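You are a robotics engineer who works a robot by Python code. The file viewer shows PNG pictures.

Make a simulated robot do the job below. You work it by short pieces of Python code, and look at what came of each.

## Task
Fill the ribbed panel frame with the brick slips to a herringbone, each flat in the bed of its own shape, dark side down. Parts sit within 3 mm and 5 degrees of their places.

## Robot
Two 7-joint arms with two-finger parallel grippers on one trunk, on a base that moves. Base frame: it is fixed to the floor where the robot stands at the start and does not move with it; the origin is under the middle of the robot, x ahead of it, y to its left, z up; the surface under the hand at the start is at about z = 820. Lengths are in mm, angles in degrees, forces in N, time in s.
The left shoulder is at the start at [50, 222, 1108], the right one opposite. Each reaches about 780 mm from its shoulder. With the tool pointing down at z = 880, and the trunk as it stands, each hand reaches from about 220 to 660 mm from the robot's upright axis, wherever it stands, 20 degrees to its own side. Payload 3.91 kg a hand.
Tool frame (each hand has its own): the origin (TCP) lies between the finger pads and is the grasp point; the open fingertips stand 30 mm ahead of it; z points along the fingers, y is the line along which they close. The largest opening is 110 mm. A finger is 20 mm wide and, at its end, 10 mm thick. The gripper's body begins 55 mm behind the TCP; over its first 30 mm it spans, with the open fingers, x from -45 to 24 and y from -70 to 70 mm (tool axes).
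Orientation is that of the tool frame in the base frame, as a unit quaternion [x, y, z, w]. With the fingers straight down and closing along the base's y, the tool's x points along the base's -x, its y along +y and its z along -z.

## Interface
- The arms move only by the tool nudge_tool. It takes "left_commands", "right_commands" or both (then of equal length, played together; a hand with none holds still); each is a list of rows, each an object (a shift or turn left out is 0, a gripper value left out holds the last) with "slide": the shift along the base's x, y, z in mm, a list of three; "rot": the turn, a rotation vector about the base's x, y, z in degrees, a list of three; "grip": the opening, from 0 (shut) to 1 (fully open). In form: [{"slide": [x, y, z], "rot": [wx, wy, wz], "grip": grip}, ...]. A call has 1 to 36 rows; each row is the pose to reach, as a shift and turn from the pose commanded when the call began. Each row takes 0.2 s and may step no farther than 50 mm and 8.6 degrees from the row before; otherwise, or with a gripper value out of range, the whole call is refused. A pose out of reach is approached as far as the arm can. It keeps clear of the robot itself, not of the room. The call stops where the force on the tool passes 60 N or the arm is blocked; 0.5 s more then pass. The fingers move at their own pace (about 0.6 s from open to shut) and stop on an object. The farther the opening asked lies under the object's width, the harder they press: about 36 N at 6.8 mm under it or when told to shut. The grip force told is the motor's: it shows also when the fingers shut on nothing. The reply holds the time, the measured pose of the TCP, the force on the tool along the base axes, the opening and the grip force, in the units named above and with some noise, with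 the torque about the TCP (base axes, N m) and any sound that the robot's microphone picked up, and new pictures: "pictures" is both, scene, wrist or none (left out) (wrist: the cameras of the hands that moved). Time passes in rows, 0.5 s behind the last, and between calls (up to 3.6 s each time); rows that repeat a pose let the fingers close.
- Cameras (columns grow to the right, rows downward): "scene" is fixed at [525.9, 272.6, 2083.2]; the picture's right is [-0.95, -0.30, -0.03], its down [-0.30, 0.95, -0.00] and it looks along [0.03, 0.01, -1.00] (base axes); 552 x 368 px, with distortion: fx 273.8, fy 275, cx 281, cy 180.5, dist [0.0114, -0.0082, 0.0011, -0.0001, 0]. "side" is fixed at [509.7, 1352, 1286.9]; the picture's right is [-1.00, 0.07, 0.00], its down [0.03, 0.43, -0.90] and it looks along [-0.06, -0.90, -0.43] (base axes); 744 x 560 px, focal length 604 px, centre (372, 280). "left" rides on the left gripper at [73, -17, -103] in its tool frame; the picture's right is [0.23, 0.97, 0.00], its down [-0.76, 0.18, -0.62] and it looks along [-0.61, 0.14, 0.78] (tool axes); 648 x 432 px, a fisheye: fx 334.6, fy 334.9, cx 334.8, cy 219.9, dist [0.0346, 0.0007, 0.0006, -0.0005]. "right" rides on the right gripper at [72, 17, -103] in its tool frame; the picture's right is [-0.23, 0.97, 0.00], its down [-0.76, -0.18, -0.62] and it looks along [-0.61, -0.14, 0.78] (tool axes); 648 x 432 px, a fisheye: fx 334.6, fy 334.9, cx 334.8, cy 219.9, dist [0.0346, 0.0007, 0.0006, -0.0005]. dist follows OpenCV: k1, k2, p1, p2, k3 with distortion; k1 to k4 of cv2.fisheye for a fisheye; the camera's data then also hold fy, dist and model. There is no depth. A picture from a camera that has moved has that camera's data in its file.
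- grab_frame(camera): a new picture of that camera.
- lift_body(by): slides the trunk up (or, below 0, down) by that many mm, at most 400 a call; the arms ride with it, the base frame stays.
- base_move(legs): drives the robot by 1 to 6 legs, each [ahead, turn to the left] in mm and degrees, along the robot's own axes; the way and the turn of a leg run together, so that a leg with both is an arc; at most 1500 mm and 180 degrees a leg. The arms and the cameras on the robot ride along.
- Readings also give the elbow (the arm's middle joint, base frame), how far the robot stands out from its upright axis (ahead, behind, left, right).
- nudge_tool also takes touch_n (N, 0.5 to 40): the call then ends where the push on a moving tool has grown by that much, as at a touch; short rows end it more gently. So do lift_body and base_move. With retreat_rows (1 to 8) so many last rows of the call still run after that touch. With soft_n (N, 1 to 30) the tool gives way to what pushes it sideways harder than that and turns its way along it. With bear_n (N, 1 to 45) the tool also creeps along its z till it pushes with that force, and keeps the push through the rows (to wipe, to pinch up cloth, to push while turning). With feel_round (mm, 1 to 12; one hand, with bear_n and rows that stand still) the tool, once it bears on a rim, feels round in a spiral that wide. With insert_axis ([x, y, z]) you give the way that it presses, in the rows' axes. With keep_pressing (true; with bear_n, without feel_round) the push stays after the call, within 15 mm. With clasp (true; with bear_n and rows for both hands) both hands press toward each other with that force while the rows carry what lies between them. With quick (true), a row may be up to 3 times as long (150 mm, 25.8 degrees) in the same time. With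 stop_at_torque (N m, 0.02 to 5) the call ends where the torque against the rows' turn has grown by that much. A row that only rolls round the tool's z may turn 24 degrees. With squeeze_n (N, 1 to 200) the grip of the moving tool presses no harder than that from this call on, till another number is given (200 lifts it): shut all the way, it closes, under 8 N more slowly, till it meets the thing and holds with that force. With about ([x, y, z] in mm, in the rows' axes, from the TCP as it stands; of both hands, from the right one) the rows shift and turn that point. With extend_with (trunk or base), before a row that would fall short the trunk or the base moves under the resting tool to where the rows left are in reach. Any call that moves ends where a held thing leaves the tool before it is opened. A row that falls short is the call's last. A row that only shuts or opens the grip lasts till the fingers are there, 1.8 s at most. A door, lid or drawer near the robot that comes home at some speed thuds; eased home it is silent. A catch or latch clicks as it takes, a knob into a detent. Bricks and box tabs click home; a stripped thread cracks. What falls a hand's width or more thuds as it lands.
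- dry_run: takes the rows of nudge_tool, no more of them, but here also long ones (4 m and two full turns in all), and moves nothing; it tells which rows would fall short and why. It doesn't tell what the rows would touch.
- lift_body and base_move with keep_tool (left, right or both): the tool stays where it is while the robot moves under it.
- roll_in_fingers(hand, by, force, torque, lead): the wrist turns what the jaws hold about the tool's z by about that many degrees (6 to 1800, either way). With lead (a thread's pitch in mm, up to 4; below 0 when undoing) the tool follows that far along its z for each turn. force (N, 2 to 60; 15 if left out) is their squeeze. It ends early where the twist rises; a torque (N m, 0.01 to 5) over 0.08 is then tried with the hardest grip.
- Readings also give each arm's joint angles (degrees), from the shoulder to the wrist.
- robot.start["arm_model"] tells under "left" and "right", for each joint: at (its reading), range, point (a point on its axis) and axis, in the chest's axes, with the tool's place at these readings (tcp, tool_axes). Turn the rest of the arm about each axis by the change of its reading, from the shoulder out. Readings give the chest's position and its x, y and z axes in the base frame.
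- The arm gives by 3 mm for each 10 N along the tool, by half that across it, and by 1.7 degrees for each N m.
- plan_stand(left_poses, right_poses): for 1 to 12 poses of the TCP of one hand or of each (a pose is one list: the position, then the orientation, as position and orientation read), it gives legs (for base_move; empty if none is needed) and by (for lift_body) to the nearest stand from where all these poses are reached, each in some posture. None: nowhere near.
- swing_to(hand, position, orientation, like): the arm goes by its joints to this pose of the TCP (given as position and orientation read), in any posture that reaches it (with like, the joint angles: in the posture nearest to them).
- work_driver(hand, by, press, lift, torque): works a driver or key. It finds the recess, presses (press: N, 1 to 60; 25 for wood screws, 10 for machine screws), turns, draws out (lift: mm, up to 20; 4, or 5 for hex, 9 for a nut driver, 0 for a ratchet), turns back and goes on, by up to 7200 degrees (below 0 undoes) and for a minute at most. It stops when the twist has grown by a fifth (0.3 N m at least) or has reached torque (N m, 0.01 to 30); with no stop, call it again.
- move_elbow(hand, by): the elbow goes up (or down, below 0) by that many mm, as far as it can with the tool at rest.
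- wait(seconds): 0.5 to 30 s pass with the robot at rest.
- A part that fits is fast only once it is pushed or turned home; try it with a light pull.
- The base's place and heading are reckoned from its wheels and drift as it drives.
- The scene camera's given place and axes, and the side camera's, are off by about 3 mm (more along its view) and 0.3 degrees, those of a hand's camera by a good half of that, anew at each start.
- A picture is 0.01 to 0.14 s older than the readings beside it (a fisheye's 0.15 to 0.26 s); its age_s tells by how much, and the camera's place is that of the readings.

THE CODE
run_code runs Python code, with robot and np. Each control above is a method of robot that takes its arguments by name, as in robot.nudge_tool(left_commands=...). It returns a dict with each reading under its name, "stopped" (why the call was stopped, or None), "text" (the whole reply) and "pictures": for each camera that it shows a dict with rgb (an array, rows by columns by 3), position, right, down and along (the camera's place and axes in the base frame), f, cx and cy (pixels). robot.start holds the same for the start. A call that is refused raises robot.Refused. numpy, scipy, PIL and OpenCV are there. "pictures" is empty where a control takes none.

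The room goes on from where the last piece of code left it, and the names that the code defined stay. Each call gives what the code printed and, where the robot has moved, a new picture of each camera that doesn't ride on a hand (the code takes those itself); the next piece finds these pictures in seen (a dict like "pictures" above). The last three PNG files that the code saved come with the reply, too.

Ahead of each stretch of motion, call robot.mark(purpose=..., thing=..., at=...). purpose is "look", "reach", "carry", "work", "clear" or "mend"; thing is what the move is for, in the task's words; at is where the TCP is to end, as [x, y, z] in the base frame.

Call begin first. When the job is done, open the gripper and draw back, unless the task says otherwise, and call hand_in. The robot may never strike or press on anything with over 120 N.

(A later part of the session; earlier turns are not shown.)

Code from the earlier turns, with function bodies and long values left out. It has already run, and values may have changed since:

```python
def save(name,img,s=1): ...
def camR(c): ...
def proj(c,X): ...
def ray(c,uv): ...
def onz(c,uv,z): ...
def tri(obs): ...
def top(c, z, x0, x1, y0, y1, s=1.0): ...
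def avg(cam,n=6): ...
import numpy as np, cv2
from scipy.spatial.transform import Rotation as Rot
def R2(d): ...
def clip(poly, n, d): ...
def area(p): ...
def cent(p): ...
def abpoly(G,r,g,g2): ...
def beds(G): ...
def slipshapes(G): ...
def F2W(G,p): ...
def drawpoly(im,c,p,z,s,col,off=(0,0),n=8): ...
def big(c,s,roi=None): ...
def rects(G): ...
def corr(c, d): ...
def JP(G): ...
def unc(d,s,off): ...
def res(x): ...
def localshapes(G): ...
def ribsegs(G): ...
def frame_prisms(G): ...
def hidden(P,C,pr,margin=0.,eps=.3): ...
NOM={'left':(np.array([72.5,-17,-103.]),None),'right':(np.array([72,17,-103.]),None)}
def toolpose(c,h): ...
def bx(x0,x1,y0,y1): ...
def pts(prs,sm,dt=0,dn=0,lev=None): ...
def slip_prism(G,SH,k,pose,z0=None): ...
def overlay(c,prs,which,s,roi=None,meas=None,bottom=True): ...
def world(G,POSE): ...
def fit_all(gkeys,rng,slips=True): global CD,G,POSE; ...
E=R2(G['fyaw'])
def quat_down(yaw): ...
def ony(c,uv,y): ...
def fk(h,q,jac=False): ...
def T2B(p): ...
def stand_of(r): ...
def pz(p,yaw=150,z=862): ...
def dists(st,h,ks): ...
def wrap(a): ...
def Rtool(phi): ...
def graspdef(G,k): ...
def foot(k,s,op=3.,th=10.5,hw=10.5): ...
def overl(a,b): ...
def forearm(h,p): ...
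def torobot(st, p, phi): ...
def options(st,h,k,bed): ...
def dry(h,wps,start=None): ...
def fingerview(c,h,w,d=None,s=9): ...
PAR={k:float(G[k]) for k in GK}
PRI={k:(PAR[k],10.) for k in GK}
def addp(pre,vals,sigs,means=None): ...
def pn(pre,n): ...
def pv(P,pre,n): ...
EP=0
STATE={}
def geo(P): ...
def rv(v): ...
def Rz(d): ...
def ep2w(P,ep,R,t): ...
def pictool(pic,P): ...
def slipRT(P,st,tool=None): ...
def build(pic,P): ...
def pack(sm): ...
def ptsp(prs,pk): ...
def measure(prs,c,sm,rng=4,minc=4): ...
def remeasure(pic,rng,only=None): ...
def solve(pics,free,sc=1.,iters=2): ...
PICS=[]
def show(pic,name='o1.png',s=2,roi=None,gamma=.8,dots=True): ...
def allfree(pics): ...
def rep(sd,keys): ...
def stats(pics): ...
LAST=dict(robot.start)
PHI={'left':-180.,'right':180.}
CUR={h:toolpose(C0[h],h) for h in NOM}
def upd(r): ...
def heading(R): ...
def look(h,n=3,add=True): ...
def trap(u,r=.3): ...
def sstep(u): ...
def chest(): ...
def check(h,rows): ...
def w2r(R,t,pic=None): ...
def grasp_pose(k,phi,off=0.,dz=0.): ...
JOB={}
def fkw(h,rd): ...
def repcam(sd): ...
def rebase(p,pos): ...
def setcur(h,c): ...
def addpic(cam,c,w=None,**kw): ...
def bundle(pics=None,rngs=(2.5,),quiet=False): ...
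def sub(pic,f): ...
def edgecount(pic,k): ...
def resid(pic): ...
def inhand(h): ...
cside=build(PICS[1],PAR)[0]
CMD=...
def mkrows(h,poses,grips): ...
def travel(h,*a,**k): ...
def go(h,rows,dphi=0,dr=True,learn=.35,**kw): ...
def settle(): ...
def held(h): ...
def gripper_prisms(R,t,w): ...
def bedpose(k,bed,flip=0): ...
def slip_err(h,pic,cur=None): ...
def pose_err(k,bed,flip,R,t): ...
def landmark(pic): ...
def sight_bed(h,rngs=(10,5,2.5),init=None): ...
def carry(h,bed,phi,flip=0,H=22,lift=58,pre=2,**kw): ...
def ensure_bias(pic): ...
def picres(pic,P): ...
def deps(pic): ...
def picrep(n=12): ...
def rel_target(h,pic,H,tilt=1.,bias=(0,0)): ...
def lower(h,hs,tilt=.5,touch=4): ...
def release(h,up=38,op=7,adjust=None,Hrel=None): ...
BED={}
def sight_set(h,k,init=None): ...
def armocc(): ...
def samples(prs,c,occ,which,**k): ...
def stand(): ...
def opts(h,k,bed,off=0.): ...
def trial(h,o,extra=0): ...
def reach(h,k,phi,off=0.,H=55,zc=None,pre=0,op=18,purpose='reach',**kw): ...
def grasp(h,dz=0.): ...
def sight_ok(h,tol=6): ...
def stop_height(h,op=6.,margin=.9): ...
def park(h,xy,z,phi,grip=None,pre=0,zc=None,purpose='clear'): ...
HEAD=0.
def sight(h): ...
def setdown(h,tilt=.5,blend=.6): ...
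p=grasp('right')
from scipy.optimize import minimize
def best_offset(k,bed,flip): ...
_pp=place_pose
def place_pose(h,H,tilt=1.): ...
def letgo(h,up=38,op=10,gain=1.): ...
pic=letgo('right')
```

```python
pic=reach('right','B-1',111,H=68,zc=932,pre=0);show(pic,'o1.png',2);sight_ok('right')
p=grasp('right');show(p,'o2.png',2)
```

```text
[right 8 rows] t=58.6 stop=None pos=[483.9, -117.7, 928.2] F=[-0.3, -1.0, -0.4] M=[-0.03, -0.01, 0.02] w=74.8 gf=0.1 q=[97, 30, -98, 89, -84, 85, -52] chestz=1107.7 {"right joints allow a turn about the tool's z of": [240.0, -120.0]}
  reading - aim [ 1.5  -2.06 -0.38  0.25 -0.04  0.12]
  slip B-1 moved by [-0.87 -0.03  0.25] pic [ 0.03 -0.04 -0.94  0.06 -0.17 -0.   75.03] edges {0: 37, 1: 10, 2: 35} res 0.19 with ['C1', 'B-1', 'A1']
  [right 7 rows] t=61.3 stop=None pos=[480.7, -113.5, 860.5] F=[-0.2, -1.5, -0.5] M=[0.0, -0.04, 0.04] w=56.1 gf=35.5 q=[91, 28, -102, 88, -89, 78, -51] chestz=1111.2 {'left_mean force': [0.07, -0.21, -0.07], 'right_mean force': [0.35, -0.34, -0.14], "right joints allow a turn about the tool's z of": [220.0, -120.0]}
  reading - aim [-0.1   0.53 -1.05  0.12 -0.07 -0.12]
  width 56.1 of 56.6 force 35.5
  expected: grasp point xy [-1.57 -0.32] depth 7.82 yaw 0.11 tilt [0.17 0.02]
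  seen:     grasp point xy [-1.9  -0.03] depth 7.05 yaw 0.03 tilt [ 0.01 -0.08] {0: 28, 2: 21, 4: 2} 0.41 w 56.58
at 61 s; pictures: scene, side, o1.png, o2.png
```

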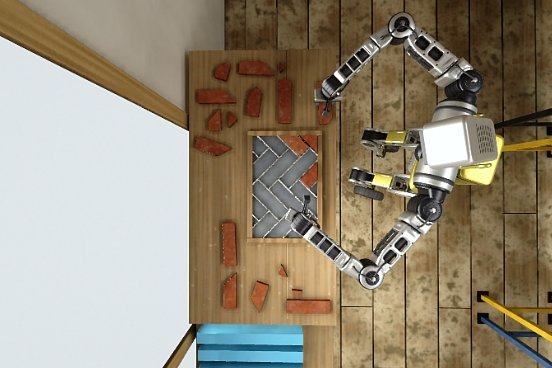

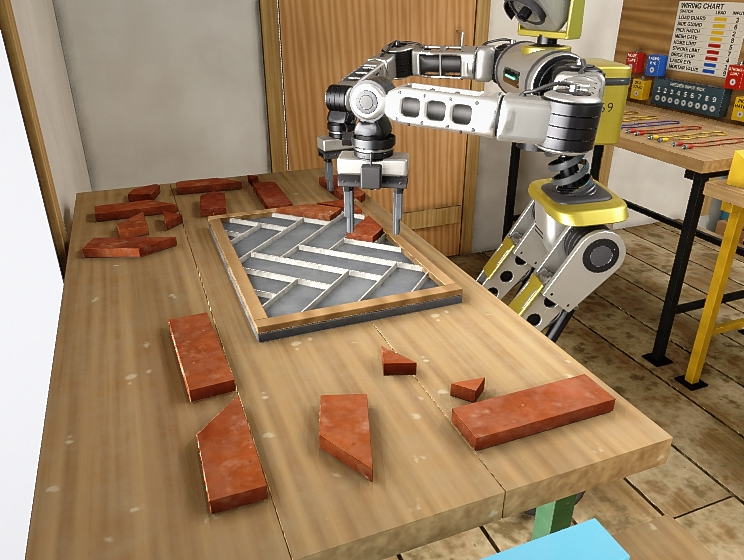

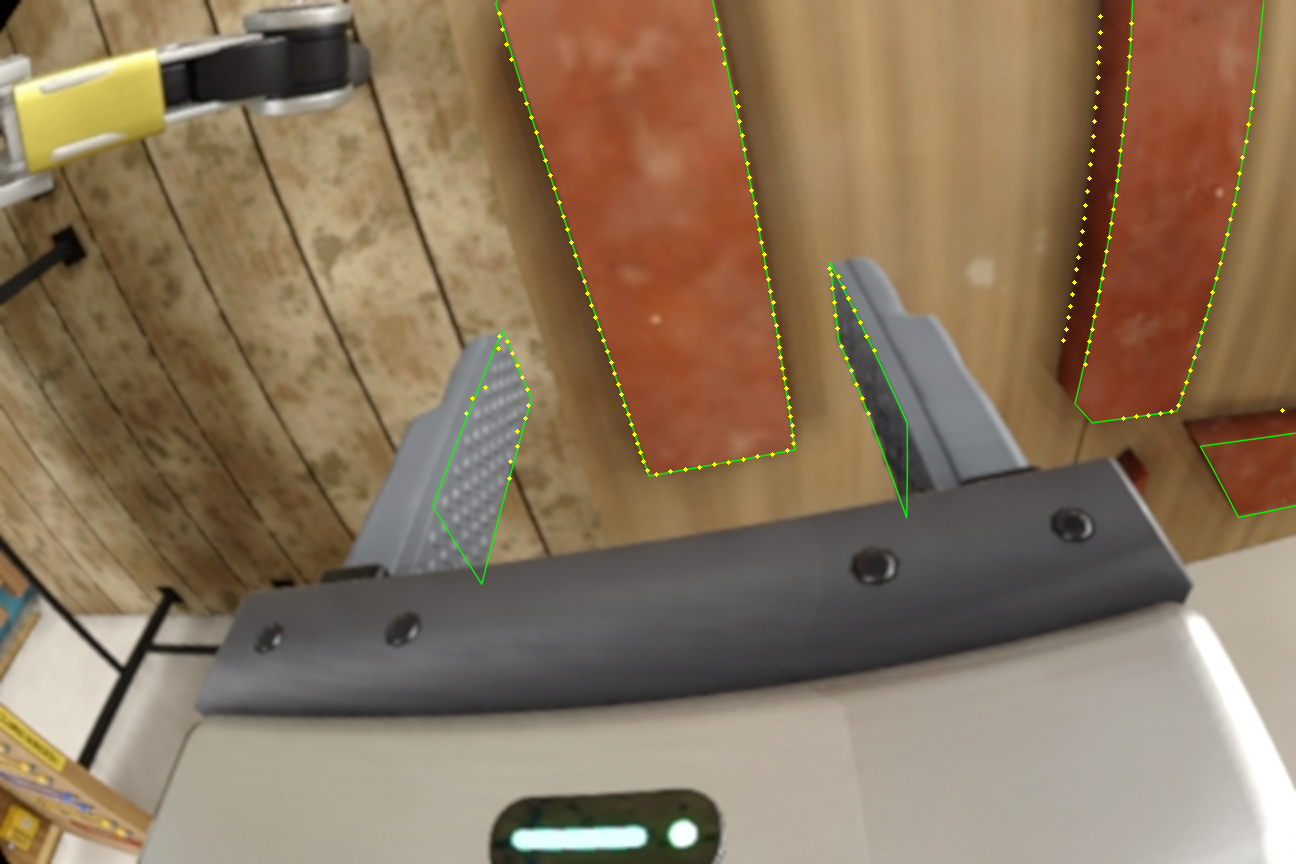

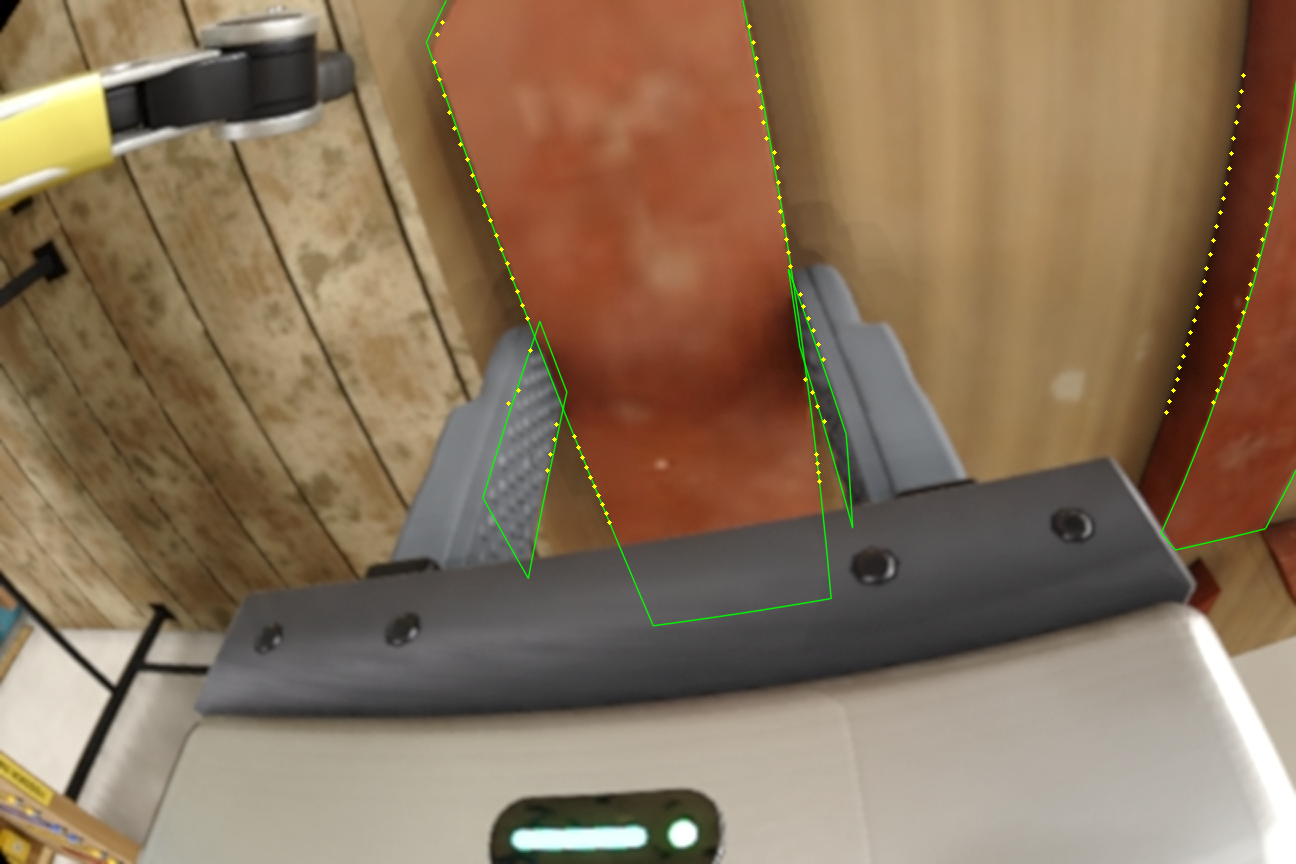

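```python
def top_tex(pic,k,shift=(0,0),s=2):
    c,prs,tool=build(pic,PAR);poly,z0,z1,R,t=prs[k];gp,al,w,_=graspdef(geo(PAR)[0],pic['state'][k][2]);A=R2(al)
    uu,vv=np.meshgrid(np.arange(-100,100,1/s),np.arange(-24,24,1/s));P=np.stack([uu+shift[0],vv+shift[1]],-1)@A.T+gp
    X=np.concatenate([P,np.full(P.shape[:2]+(1,),z1)],-1)@R.T+t;uv=proj(c,X).astype(np.float32)
    ok=(uv[...,0]>3)&(uv[...,0]<644)&(uv[...,1]>3)&(uv[...,1]<428)
    e=np.roll(poly,-1,0)-poly;n=np.c_[e[:,1],-e[:,0]]/np.linalg.norm(e,axis=1)[:,None];ok&=((P@n.T-(n*poly).sum(1)).max(-1)<-3)
    for pr in gripper_prisms(*tool,PAR[pic['id']+'_6']): ok&=~hidden(X.reshape(-1,3),c['position'],pr,2.5).reshape(ok.shape)
    im=cv2.remap(c['rgb'].astype(np.float32),uv[...,0],uv[...,1],cv2.INTER_LINEAR)
    v=np.log(im[...,1]+im[...,2]+8)-.6*np.log(im[...,0]+4);m=ok.astype(np.float32)
    bl=lambda sg:cv2.GaussianBlur(v*m,(0,0),sg*s)/(cv2.GaussianBlur(m,(0,0),sg*s)+1e-6)
    return bl(.7)-bl(3.5),ok
def tex_shift(h,pic,apply=True):
    """slide of the held slip along its length, from its top's mottling as seen before the grip"""
    J=JOB[h];k=J['k'];a,ma=top_tex(J['pic'],k);b,mb=top_tex(pic,k);sc=[];ds=np.arange(-10,11)
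    for d in ds:
        bb,m2=np.roll(b,-d,1),np.roll(mb,-d,1);m=ma&m2;x,y=a[m],bb[m];sc.append((x*y).sum()/np.sqrt((x*x).sum()*(y*y).sum()))
    i=int(np.clip(np.argmax(sc),1,len(ds)-2));d=(ds[i]+.5*(sc[i-1]-sc[i+1])/(sc[i-1]-2*sc[i]+sc[i+1]))/2
    print('  texture: shift %.2f match %.2f'%(d,sc[i]))
    if apply and sc[i]>.5:
        key=STATE[k][1];gp,al,w,_=graspdef(geo(PAR)[0],STATE[k][2]);u=R2(PAR[key+'_2']+al)[:,0]
        PAR[key+'_0']+=d*u[0];PRI[key+'_0']=(PAR[key+'_0'],.3)
    return d
tex_shift('right',p);print(inhand('right'))
h='right';R0,t0=CMD[h];rows=mkrows(h,[(R0,t0+[0,0,100*a]) for a in(.08,.3,.6,.88,1)],[None]*5)
xy,_=bedpose('B-1','B-1');robot.mark(purpose='carry',thing='brick slip',at=[round(float(xy[0]),1),round(float(xy[1]),1),877.])
go(h,rows);look(h,n=1,add=False)
def drive(legs,**kw):
    global EP,HEAD
    cp0,ca0=chest();o0=LAST['robot x, y, heading'];r=robot.base_move(legs=legs,**kw);upd(r);print(r['text'])
    cp1,ca1=chest();da=wrap(ca1-ca0);HEAD+=da
    for h in NOM:
        R,t=CMD[h];CMD[h]=(Rz(da)@R,np.r_[R2(da)@(t[:2]-cp0)+cp1,t[2]]);PHI[h]+=da
        print(h,'reading - aim',(LAST[h+'_position']-CMD[h][1]).round(1),wrap(heading(Rot.from_quat(LAST[h+'_orientation']).as_matrix())-heading(CMD[h][0])).round(2))
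    e=pv(PAR,'ep%d'%EP,3);EP+=1;addp('ep%d'%EP,e,[15,15,2]);return r
r=drive([[62,30],[218,23.8]])
```

```text
texture: shift -0.26 match 0.96
grasp point xy [-1.64 -0.03] depth 7.05 yaw 0.03 tilt [ 0.01 -0.08]
  [right 5 rows] t=62.8 stop=None pos=[481.0, -112.9, 961.3] F=[0.1, -0.7, -3.5] M=[0.04, 0.01, 0.02] w=56.1 gf=36.1 q=[100, 29, -96, 89, -81, 89, -52] chestz=1111.2 {"right joints allow a turn about the tool's z of": [240.0, -120.0]}
  reading - aim [ 0.2   1.13 -0.25  0.22 -0.14 -0.12]
time: 70.0
left_position: [178.0, 707.9, 942.4]
left_orientation: [0.897, -0.443, 0.001, 0.002]
left_contact_force: [0.0, -0.6, -0.5]
left_moment: [-0.01, 0.0, 0.01]
left_gripper_width: 66.6
left_finger_force: 0.1
left_joint angles: [90.0, 70.5, -85.9, 93.7, -89.4, 94.0, -77.0]
left_elbow: [-78.6, 572.1, 1110.8]
right_position: [582.4, 391.0, 960.2]
right_orientation: [0.186, 0.983, 0.0, -0.001]
right_contact_force: [-0.7, 0.6, -4.2]
right_moment: [-0.01, 0.02, 0.03]
right_gripper_width: 56.1
right_finger_force: 35.7
right_joint angles: [99.6, 29.4, -96.3, 89.2, -81.5, 88.5, -51.8]
right_elbow: [648.0, 107.9, 1155.5]
trunk travel left (down, up): [-354.0, 129.0]
robot x, y, heading: [176.2, 115.3, 47.7]
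stands out: [541.0, 293.0, 555.0, 415.0]
chest position: [175.9, 113.2, 1111.8]
chest axes: [[0.6747, 0.7381, -0.0003], [-0.7381, 0.6747, 0.0001], [0.0003, 0.0002, 1.0]]
stops so far: 1
stopped in leg 2: the robot was blocked (the scanner: something stands in the base's way); the commanded pose is now the measured one
left reading - aim [ 0.9  0.6 -2.5] -0.11
right reading - aim [-1.3 -0.2 -1.3] -0.03
at 70 s; pictures: scene, side
```

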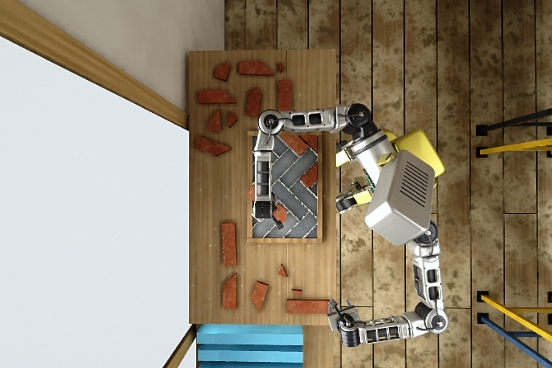

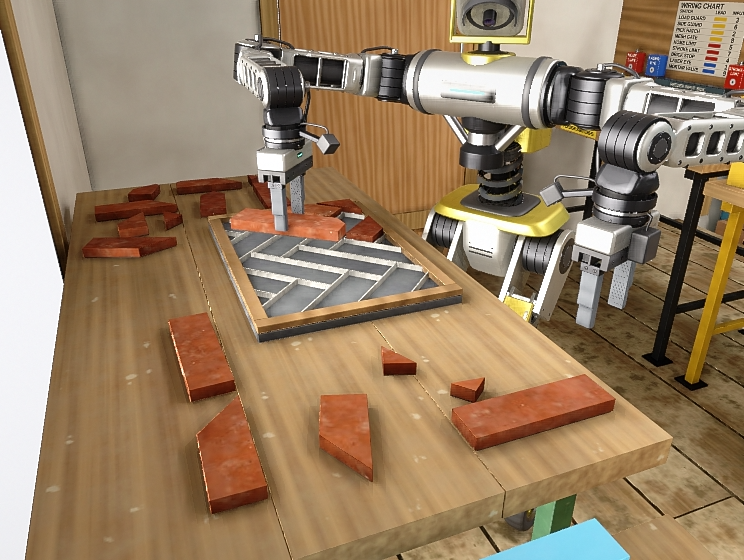

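```python
sdv=avg('side',3);scv=avg('scene',3)
save('o1.png',big(sdv,6,(390,100,620,340)));save('o2.png',big(scv,9,(310,95,460,255)))
c=robot.grab_frame(camera='left')['pictures']['left'];save('o3.png',(255*(c['rgb']/255.)**.75).astype(np.uint8),2.3)
print(np.array(LAST['chest position'][:2])@E,np.array(LAST['left_position'][:2])@E)
```

```text
[201.94682069  54.52092821] [384.31012186 620.5740409 ]
at 70 s; pictures: o1.png, o2.png, o3.png
```

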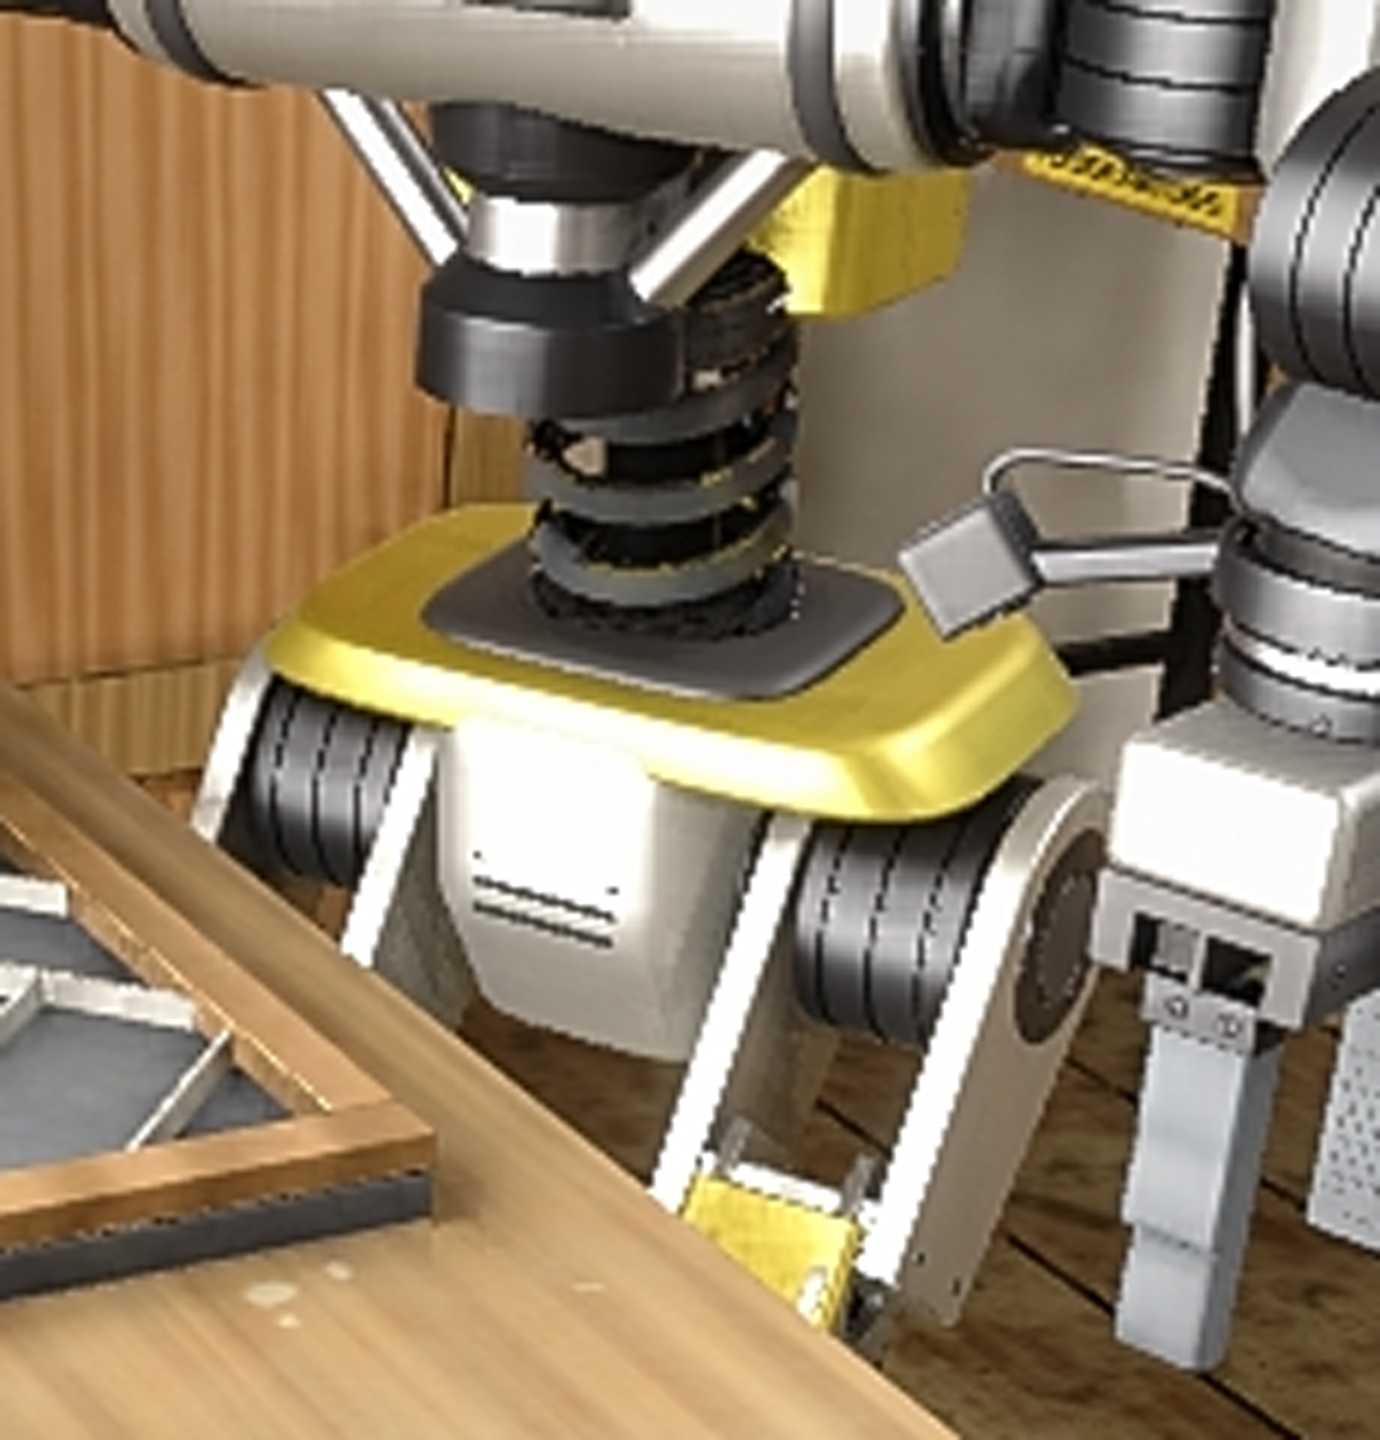

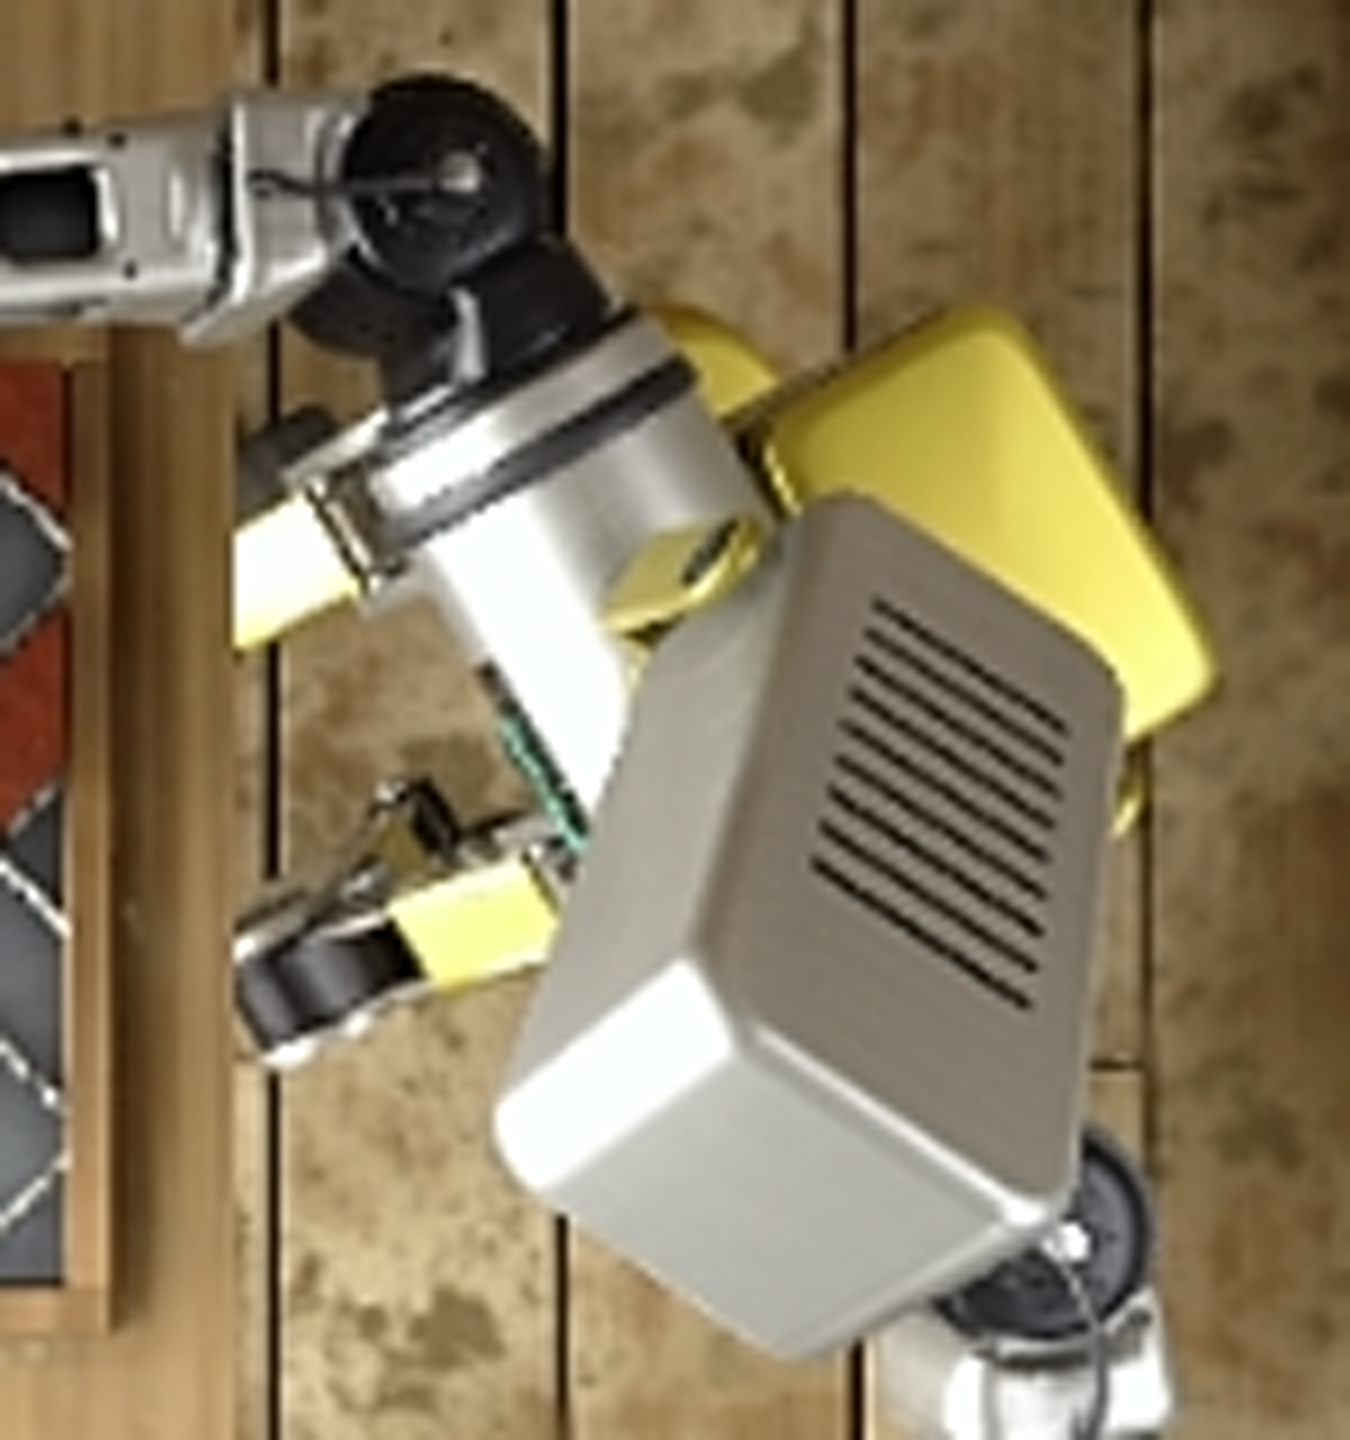

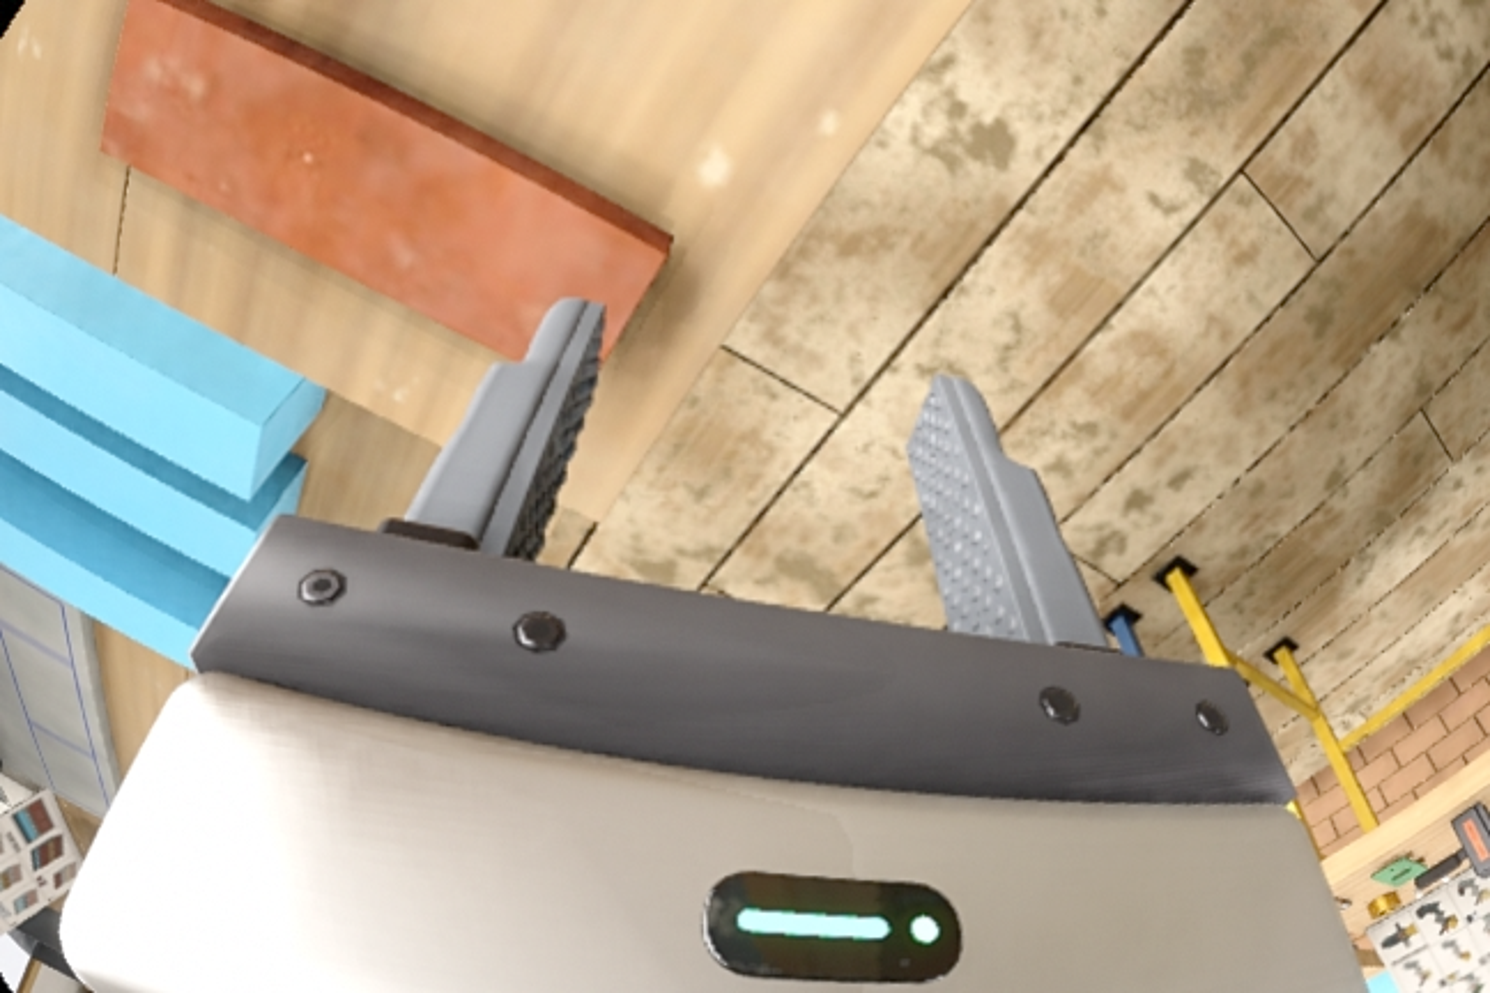

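```python
def stand_of(r):
    x,y,a=LAST['robot x, y, heading']
    for d,t in r['legs']:
        x+=d*np.cos(np.radians(a+t/2));y+=d*np.sin(np.radians(a+t/2));a+=t
    return (np.array([x,y])@E).round(0).tolist(),round(a-17.68),r['by']
def ask(**q):
    r=robot.plan_stand(**q);return stand_of(r) if r.get('legs') is not None else None
for p in((943,-57),(926,-281),(888,-400),(922,-171),(960,-100),(980,-100),(1000,-100),(1020,-100)):
    print(p,ask(right_poses=[pz(p,120,861)]))
print('all',ask(right_poses=[pz(p,120,z) for p in((943,-57),(926,-281),(888,-400),(726,224)) for z in(861,915)]))
for p in((857,384),(851,605),(900,400),(940,400)):
    print(p,ask(left_poses=[pz(p,30,861)]))
for e in(760,800,820,840,860,880,900):
    print('both',e,ask(left_poses=[pz((e,300),30,861)],right_poses=[pz((e,-140),30,861)]))
cl=build(PICS[9],PAR)[0]
print(tri([(cside,np.array([594.,519])),(corr(c,pv(PAR,'camleft',6)),np.array([302,376])/2.3)]))
```

```text
(943, -57) ([240.0, -8.0], 60, -200.0)
(926, -281) ([278.0, -73.0], 30, -200.0)
(888, -400) ([278.0, -73.0], 30, -200.0)
(922, -171) ([240.0, -8.0], 60, -200.0)
(960, -100) ([240.0, -8.0], 60, -200.0)
(980, -100) ([240.0, -8.0], 60, -200.0)
(1000, -100) None
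(1020, -100) None
all ([186.0, -213.0], 90, 0.0)
(857, 384) ([258.0, 261.0], -30, -200.0)
(851, 605) ([248.0, 429.0], -30, -200.0)
(900, 400) ([248.0, 429.0], -60, -200.0)
(940, 400) ([248.0, 429.0], -60, -200.0)
both 760 ([268.0, 94.0], 0, -200.0)
both 800 ([268.0, 94.0], 0, -200.0)
both 820 ([268.0, 94.0], 0, -200.0)
both 840 ([268.0, 94.0], 0, -200.0)
both 860 None
both 880 None
both 900 None
(array([250.94522088, 910.65927792, 781.24596555]), [array([-6.6, -0.2]), array([2.9, 5.6])])
at 70 s; pictures: scene, side
```

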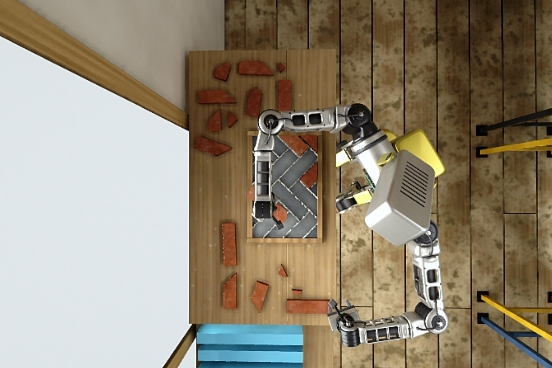

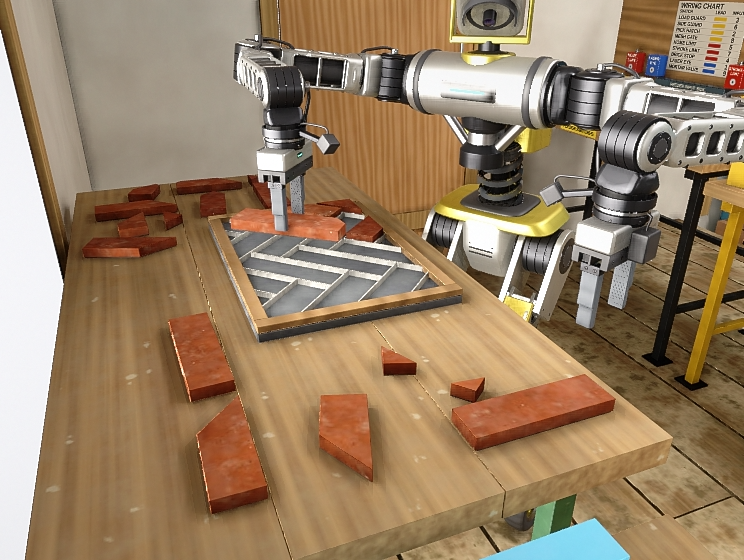

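```python
def register(h,rngs=(22,12,6,3)):
    pic=look(h);held_=[k for k,s in STATE.items() if s[0]==h]
    for rng in rngs:
        remeasure(pic,rng,only=lambda n:n not in held_ and n!='pad' and (rng<10 or n[:3]!='rim'));o=pic
        sd=solve([o],pn('ep%d'%EP,3)+(pn(pic['id'],6) if rng<5 else []),sc=max(1,rng/3))
        print('  drift',pv(PAR,'ep%d'%EP,3).round(2),len(o['M'][0]),resid(o))
    print('  pic',pv(PAR,pic['id'],6).round(2),'stand',(stand()[0]@E).round(1),round(stand()[1]-PAR['fyaw'],1))
    return pic
settle()
for h in NOM:
    CMD[h]=(CMD[h][0],np.array(LAST[h+'_position'],float))
look('left',n=1,add=False)
pic=register('right');show(pic,'o1.png',2)
o=opts('right','A1','A1');print(PHI)
```

```text
drift [-2.41  1.26  0.31] 340 0.63
  drift [-2.36  1.23  0.31] 362 0.6
  drift [-2.28  1.2   0.24] 459 0.5
  drift [-1.74  2.07  0.16] 452 0.37
  pic [-0.01  0.01 -0.46 -0.22  0.13  0.  ] stand [201.1  55.9] 30.0
right A1 -> A1 dist [288, 241] robot frame [array([ 190., -475.]), array([ 288., -181.])] now 159
    flip 0 phi -74 -> 243  roll -115 -> 126  total 548
    flip 0 phi 106 -> 63  roll 65 -> -54  total 96
{'left': np.float64(-52.62114989489365), 'right': np.float64(158.55628343772096)}
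at 71 s; pictures: scene, side, o1.png
```

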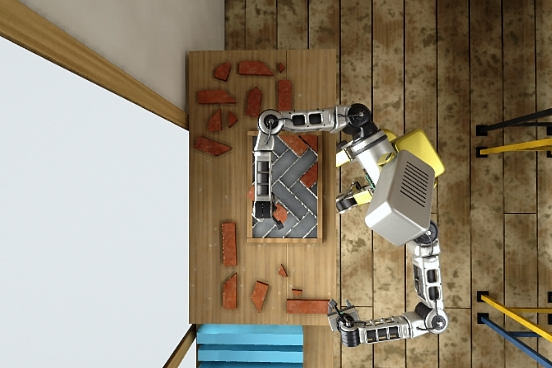

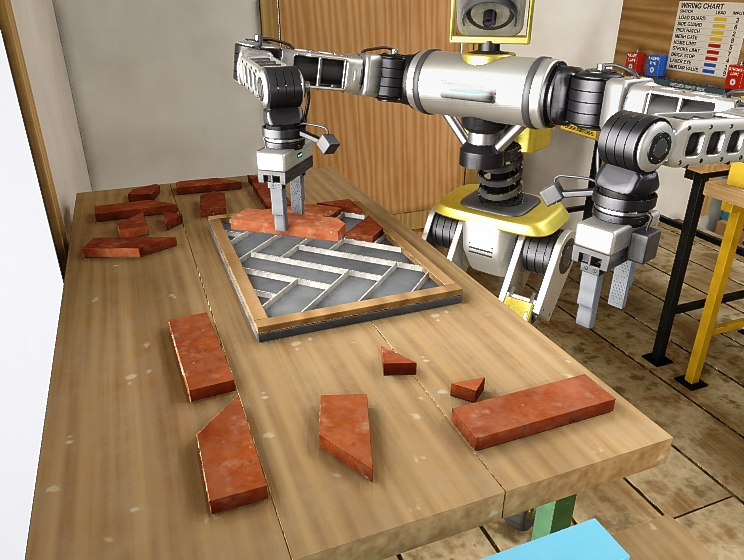

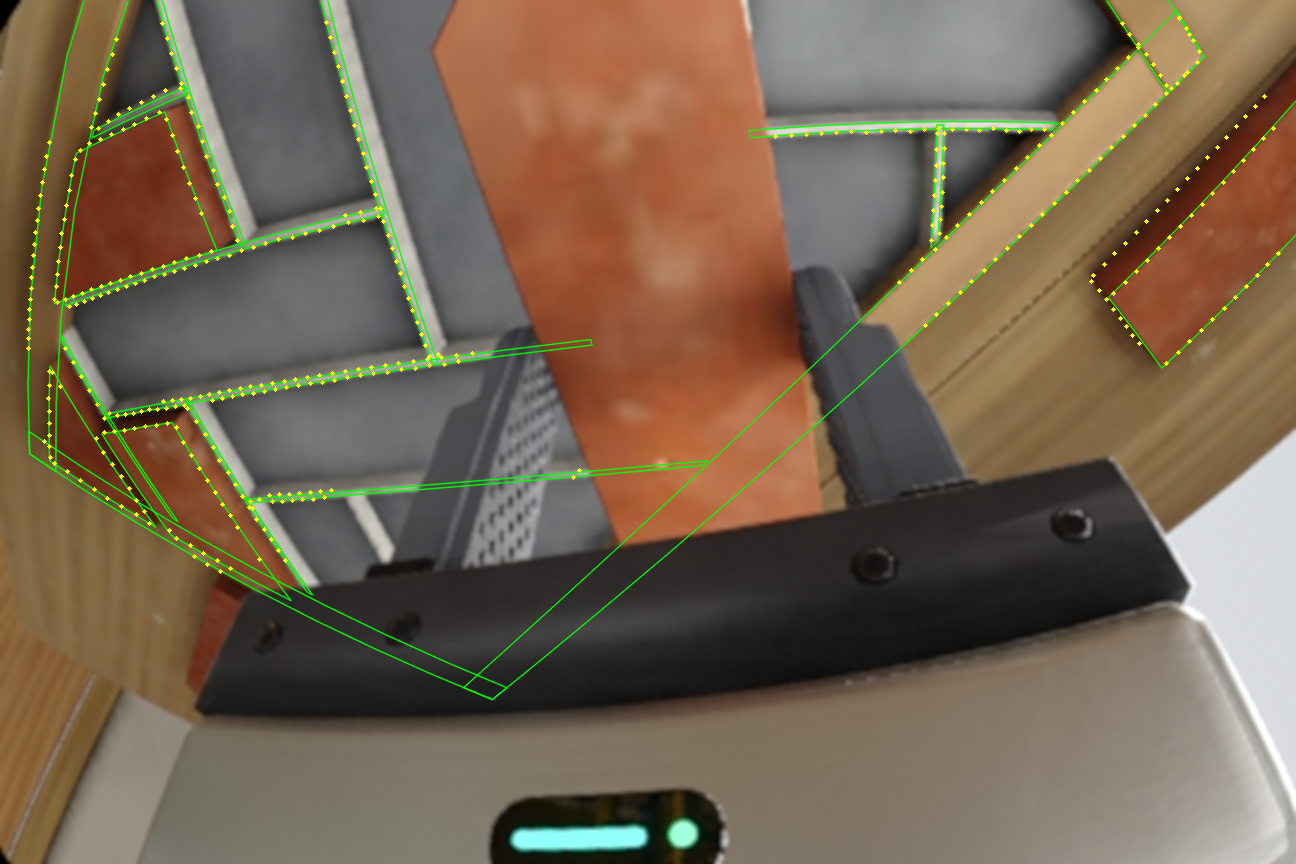

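```python
def carry(h,bed,phi,flip=0,H=22,lift=58,pre=2,zc=None,**kw):
    J=JOB[h];J.update(bed=bed,flip=flip);R,t=w2r(*place_pose(h,H,0));f=heading(R);f=phi+wrap(f-phi)
    if abs(f-phi)>25: raise RuntimeError('turn differs from the plan: %.0f %.0f'%(f,phi))
    zc=zc or max(t[2]+20,PAR['zt']+PAR['T']+24+lift)
    rows,dp=travel(h,R,t,f,zc=zc,pre=pre,**kw)
    robot.mark(purpose='carry',thing='brick slip',at=[round(float(x),1) for x in t-[0,0,H]])
    go(h,rows,dp);settle();pic=sight_bed(h)
    if JOB[h]['k'] in('A0','B0','A1','B-1'): tex_shift(h,pic);print('  hand:',inhand(h),slip_err(h,pic))
    return pic
def bed_ok(h,lim=5):
    pic=JOB[h]['bpic'];e=slip_err(h,pic);r=resid(sub(pic,landmark(pic)));n=len(sub(pic,landmark(pic))['M'][0])
    if np.abs(e['dxy']).max()>lim or abs(e['turn'])>1.5 or r>.6 or n<70 or np.ptp(e['z'])>4: raise RuntimeError('check the sight of the bed')
pic=carry('right','B-1',-27,H=20,pre=0,zc=930);show(pic,'o1.png',2);bed_ok('right')
```

```text
Traceback (most recent call last):
  File "code49", line 8, in carry
    go(h,rows,dp);settle();pic=sight_bed(h)
    ~~^^^^^^^^^^^
  File "code28", line 6, in go
    r=_go2(h,rows,dphi,dr,**kw)
  File "code26", line 19, in go
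    r=_go(h,rows,dphi,dr,**kw);R0,t0=CMD[h];CMD[h]=(rv(rows[-1]['rot'])@R0,t0+rows[-1]['slide'])
  File "code20", line 65, in go
    if 'every row is in reach' not in tx: raise RuntimeError('dry run: '+tx)
                                          ^^^^^^^^^^^^^^^^^^^^^^^^^^^^^^^^^^
RuntimeError: dry run: right hand would fall short: row 26, 27, 28, 29 (row 26: joint 7 at its end (1 is at the shoulder); short by 1.0 mm and 58.0 degrees; another posture of the arm reaches the last pose; with extend_with the robot looks for a place from which the rows are in reach)
at 71 s; pictures: scene, side
```

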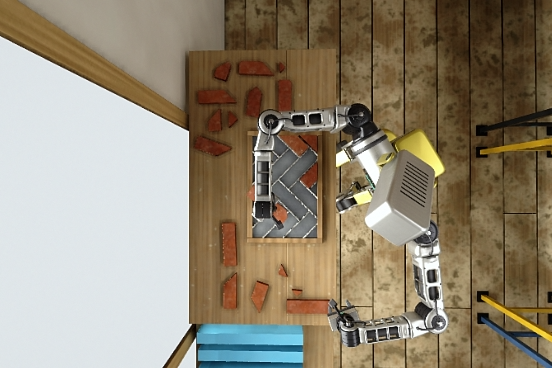

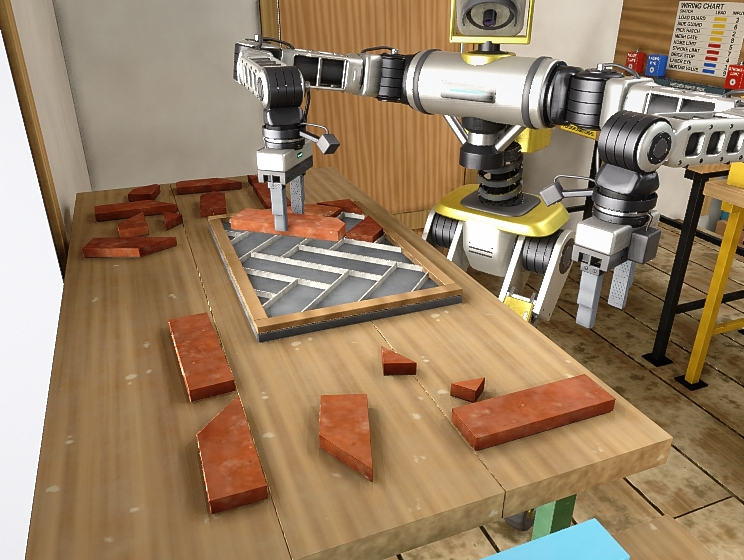

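```python
def mkrows(h,poses,grips):
    R0,t0=CMD[h];rows=[];prev=np.zeros(3)
    for (R,t),g in zip(poses,grips):
        v=Rot.from_matrix(R@R0.T).as_rotvec(degrees=True);a=np.linalg.norm(v)
        if a>30:
            alt=v*(a-360)/a
            if np.linalg.norm(alt-prev)<np.linalg.norm(v-prev): v=alt
        prev=v
        r=dict(slide=[round(float(x),2) for x in t-t0],rot=[round(float(x),3) for x in v])
        if g is not None: r['grip']=float(np.clip(g/110,0,1))
        rows.append(r)
    return rows
pic=carry('right','B-1',-27,H=20,pre=0,zc=930);show(pic,'o1.png',2);bed_ok('right')
```

```text
[right 29 rows] t=77.0 stop=None pos=[592.2, 381.6, 895.4] F=[-0.1, 0.6, -4.0] M=[-0.01, -0.01, -0.03] w=56.1 gf=35.7 q=[98, 30, -106, 90, -83, 78, 134] chestz=1113.2 {"right joints allow a turn about the tool's z of": [40.0, -300.0], 'stops so far': 1}
  reading - aim [ 1.37  0.6  -1.08 -0.31  0.19 -0.37]
  pic [ 0.58 -1.19  0.12  0.04  0.04  0.11 56.76] sd [0.11 0.13 0.1  0.07 0.09 0.03] n 308 res 0.19 0.15 {0: 26, 2: 23}
  hand: grasp point xy [-1.61  0.26] depth 6.40 yaw -0.07 tilt [-0.15  0.01]
  vs bed: {'dxy': array([ 1.4 , -0.66]), 'turn': -0.22, 'z': array([18. , 18.2, 18.7, 18.6, 18.2]), 'gaps': array([2.6, 4.4, 2.7, 1.4, 0.6])}
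  texture: shift 0.35 match 0.96
  hand: grasp point xy [-1.96  0.26] depth 6.40 yaw -0.07 tilt [-0.15  0.01] {'dxy': array([ 1.09, -0.5 ]), 'turn': -0.22, 'z': array([18. , 18.2, 18.7, 18.6, 18.2]), 'gaps': array([2.6, 4.1, 2.7, 1.8, 0.9])}
at 77 s; pictures: scene, side, o1.png
```

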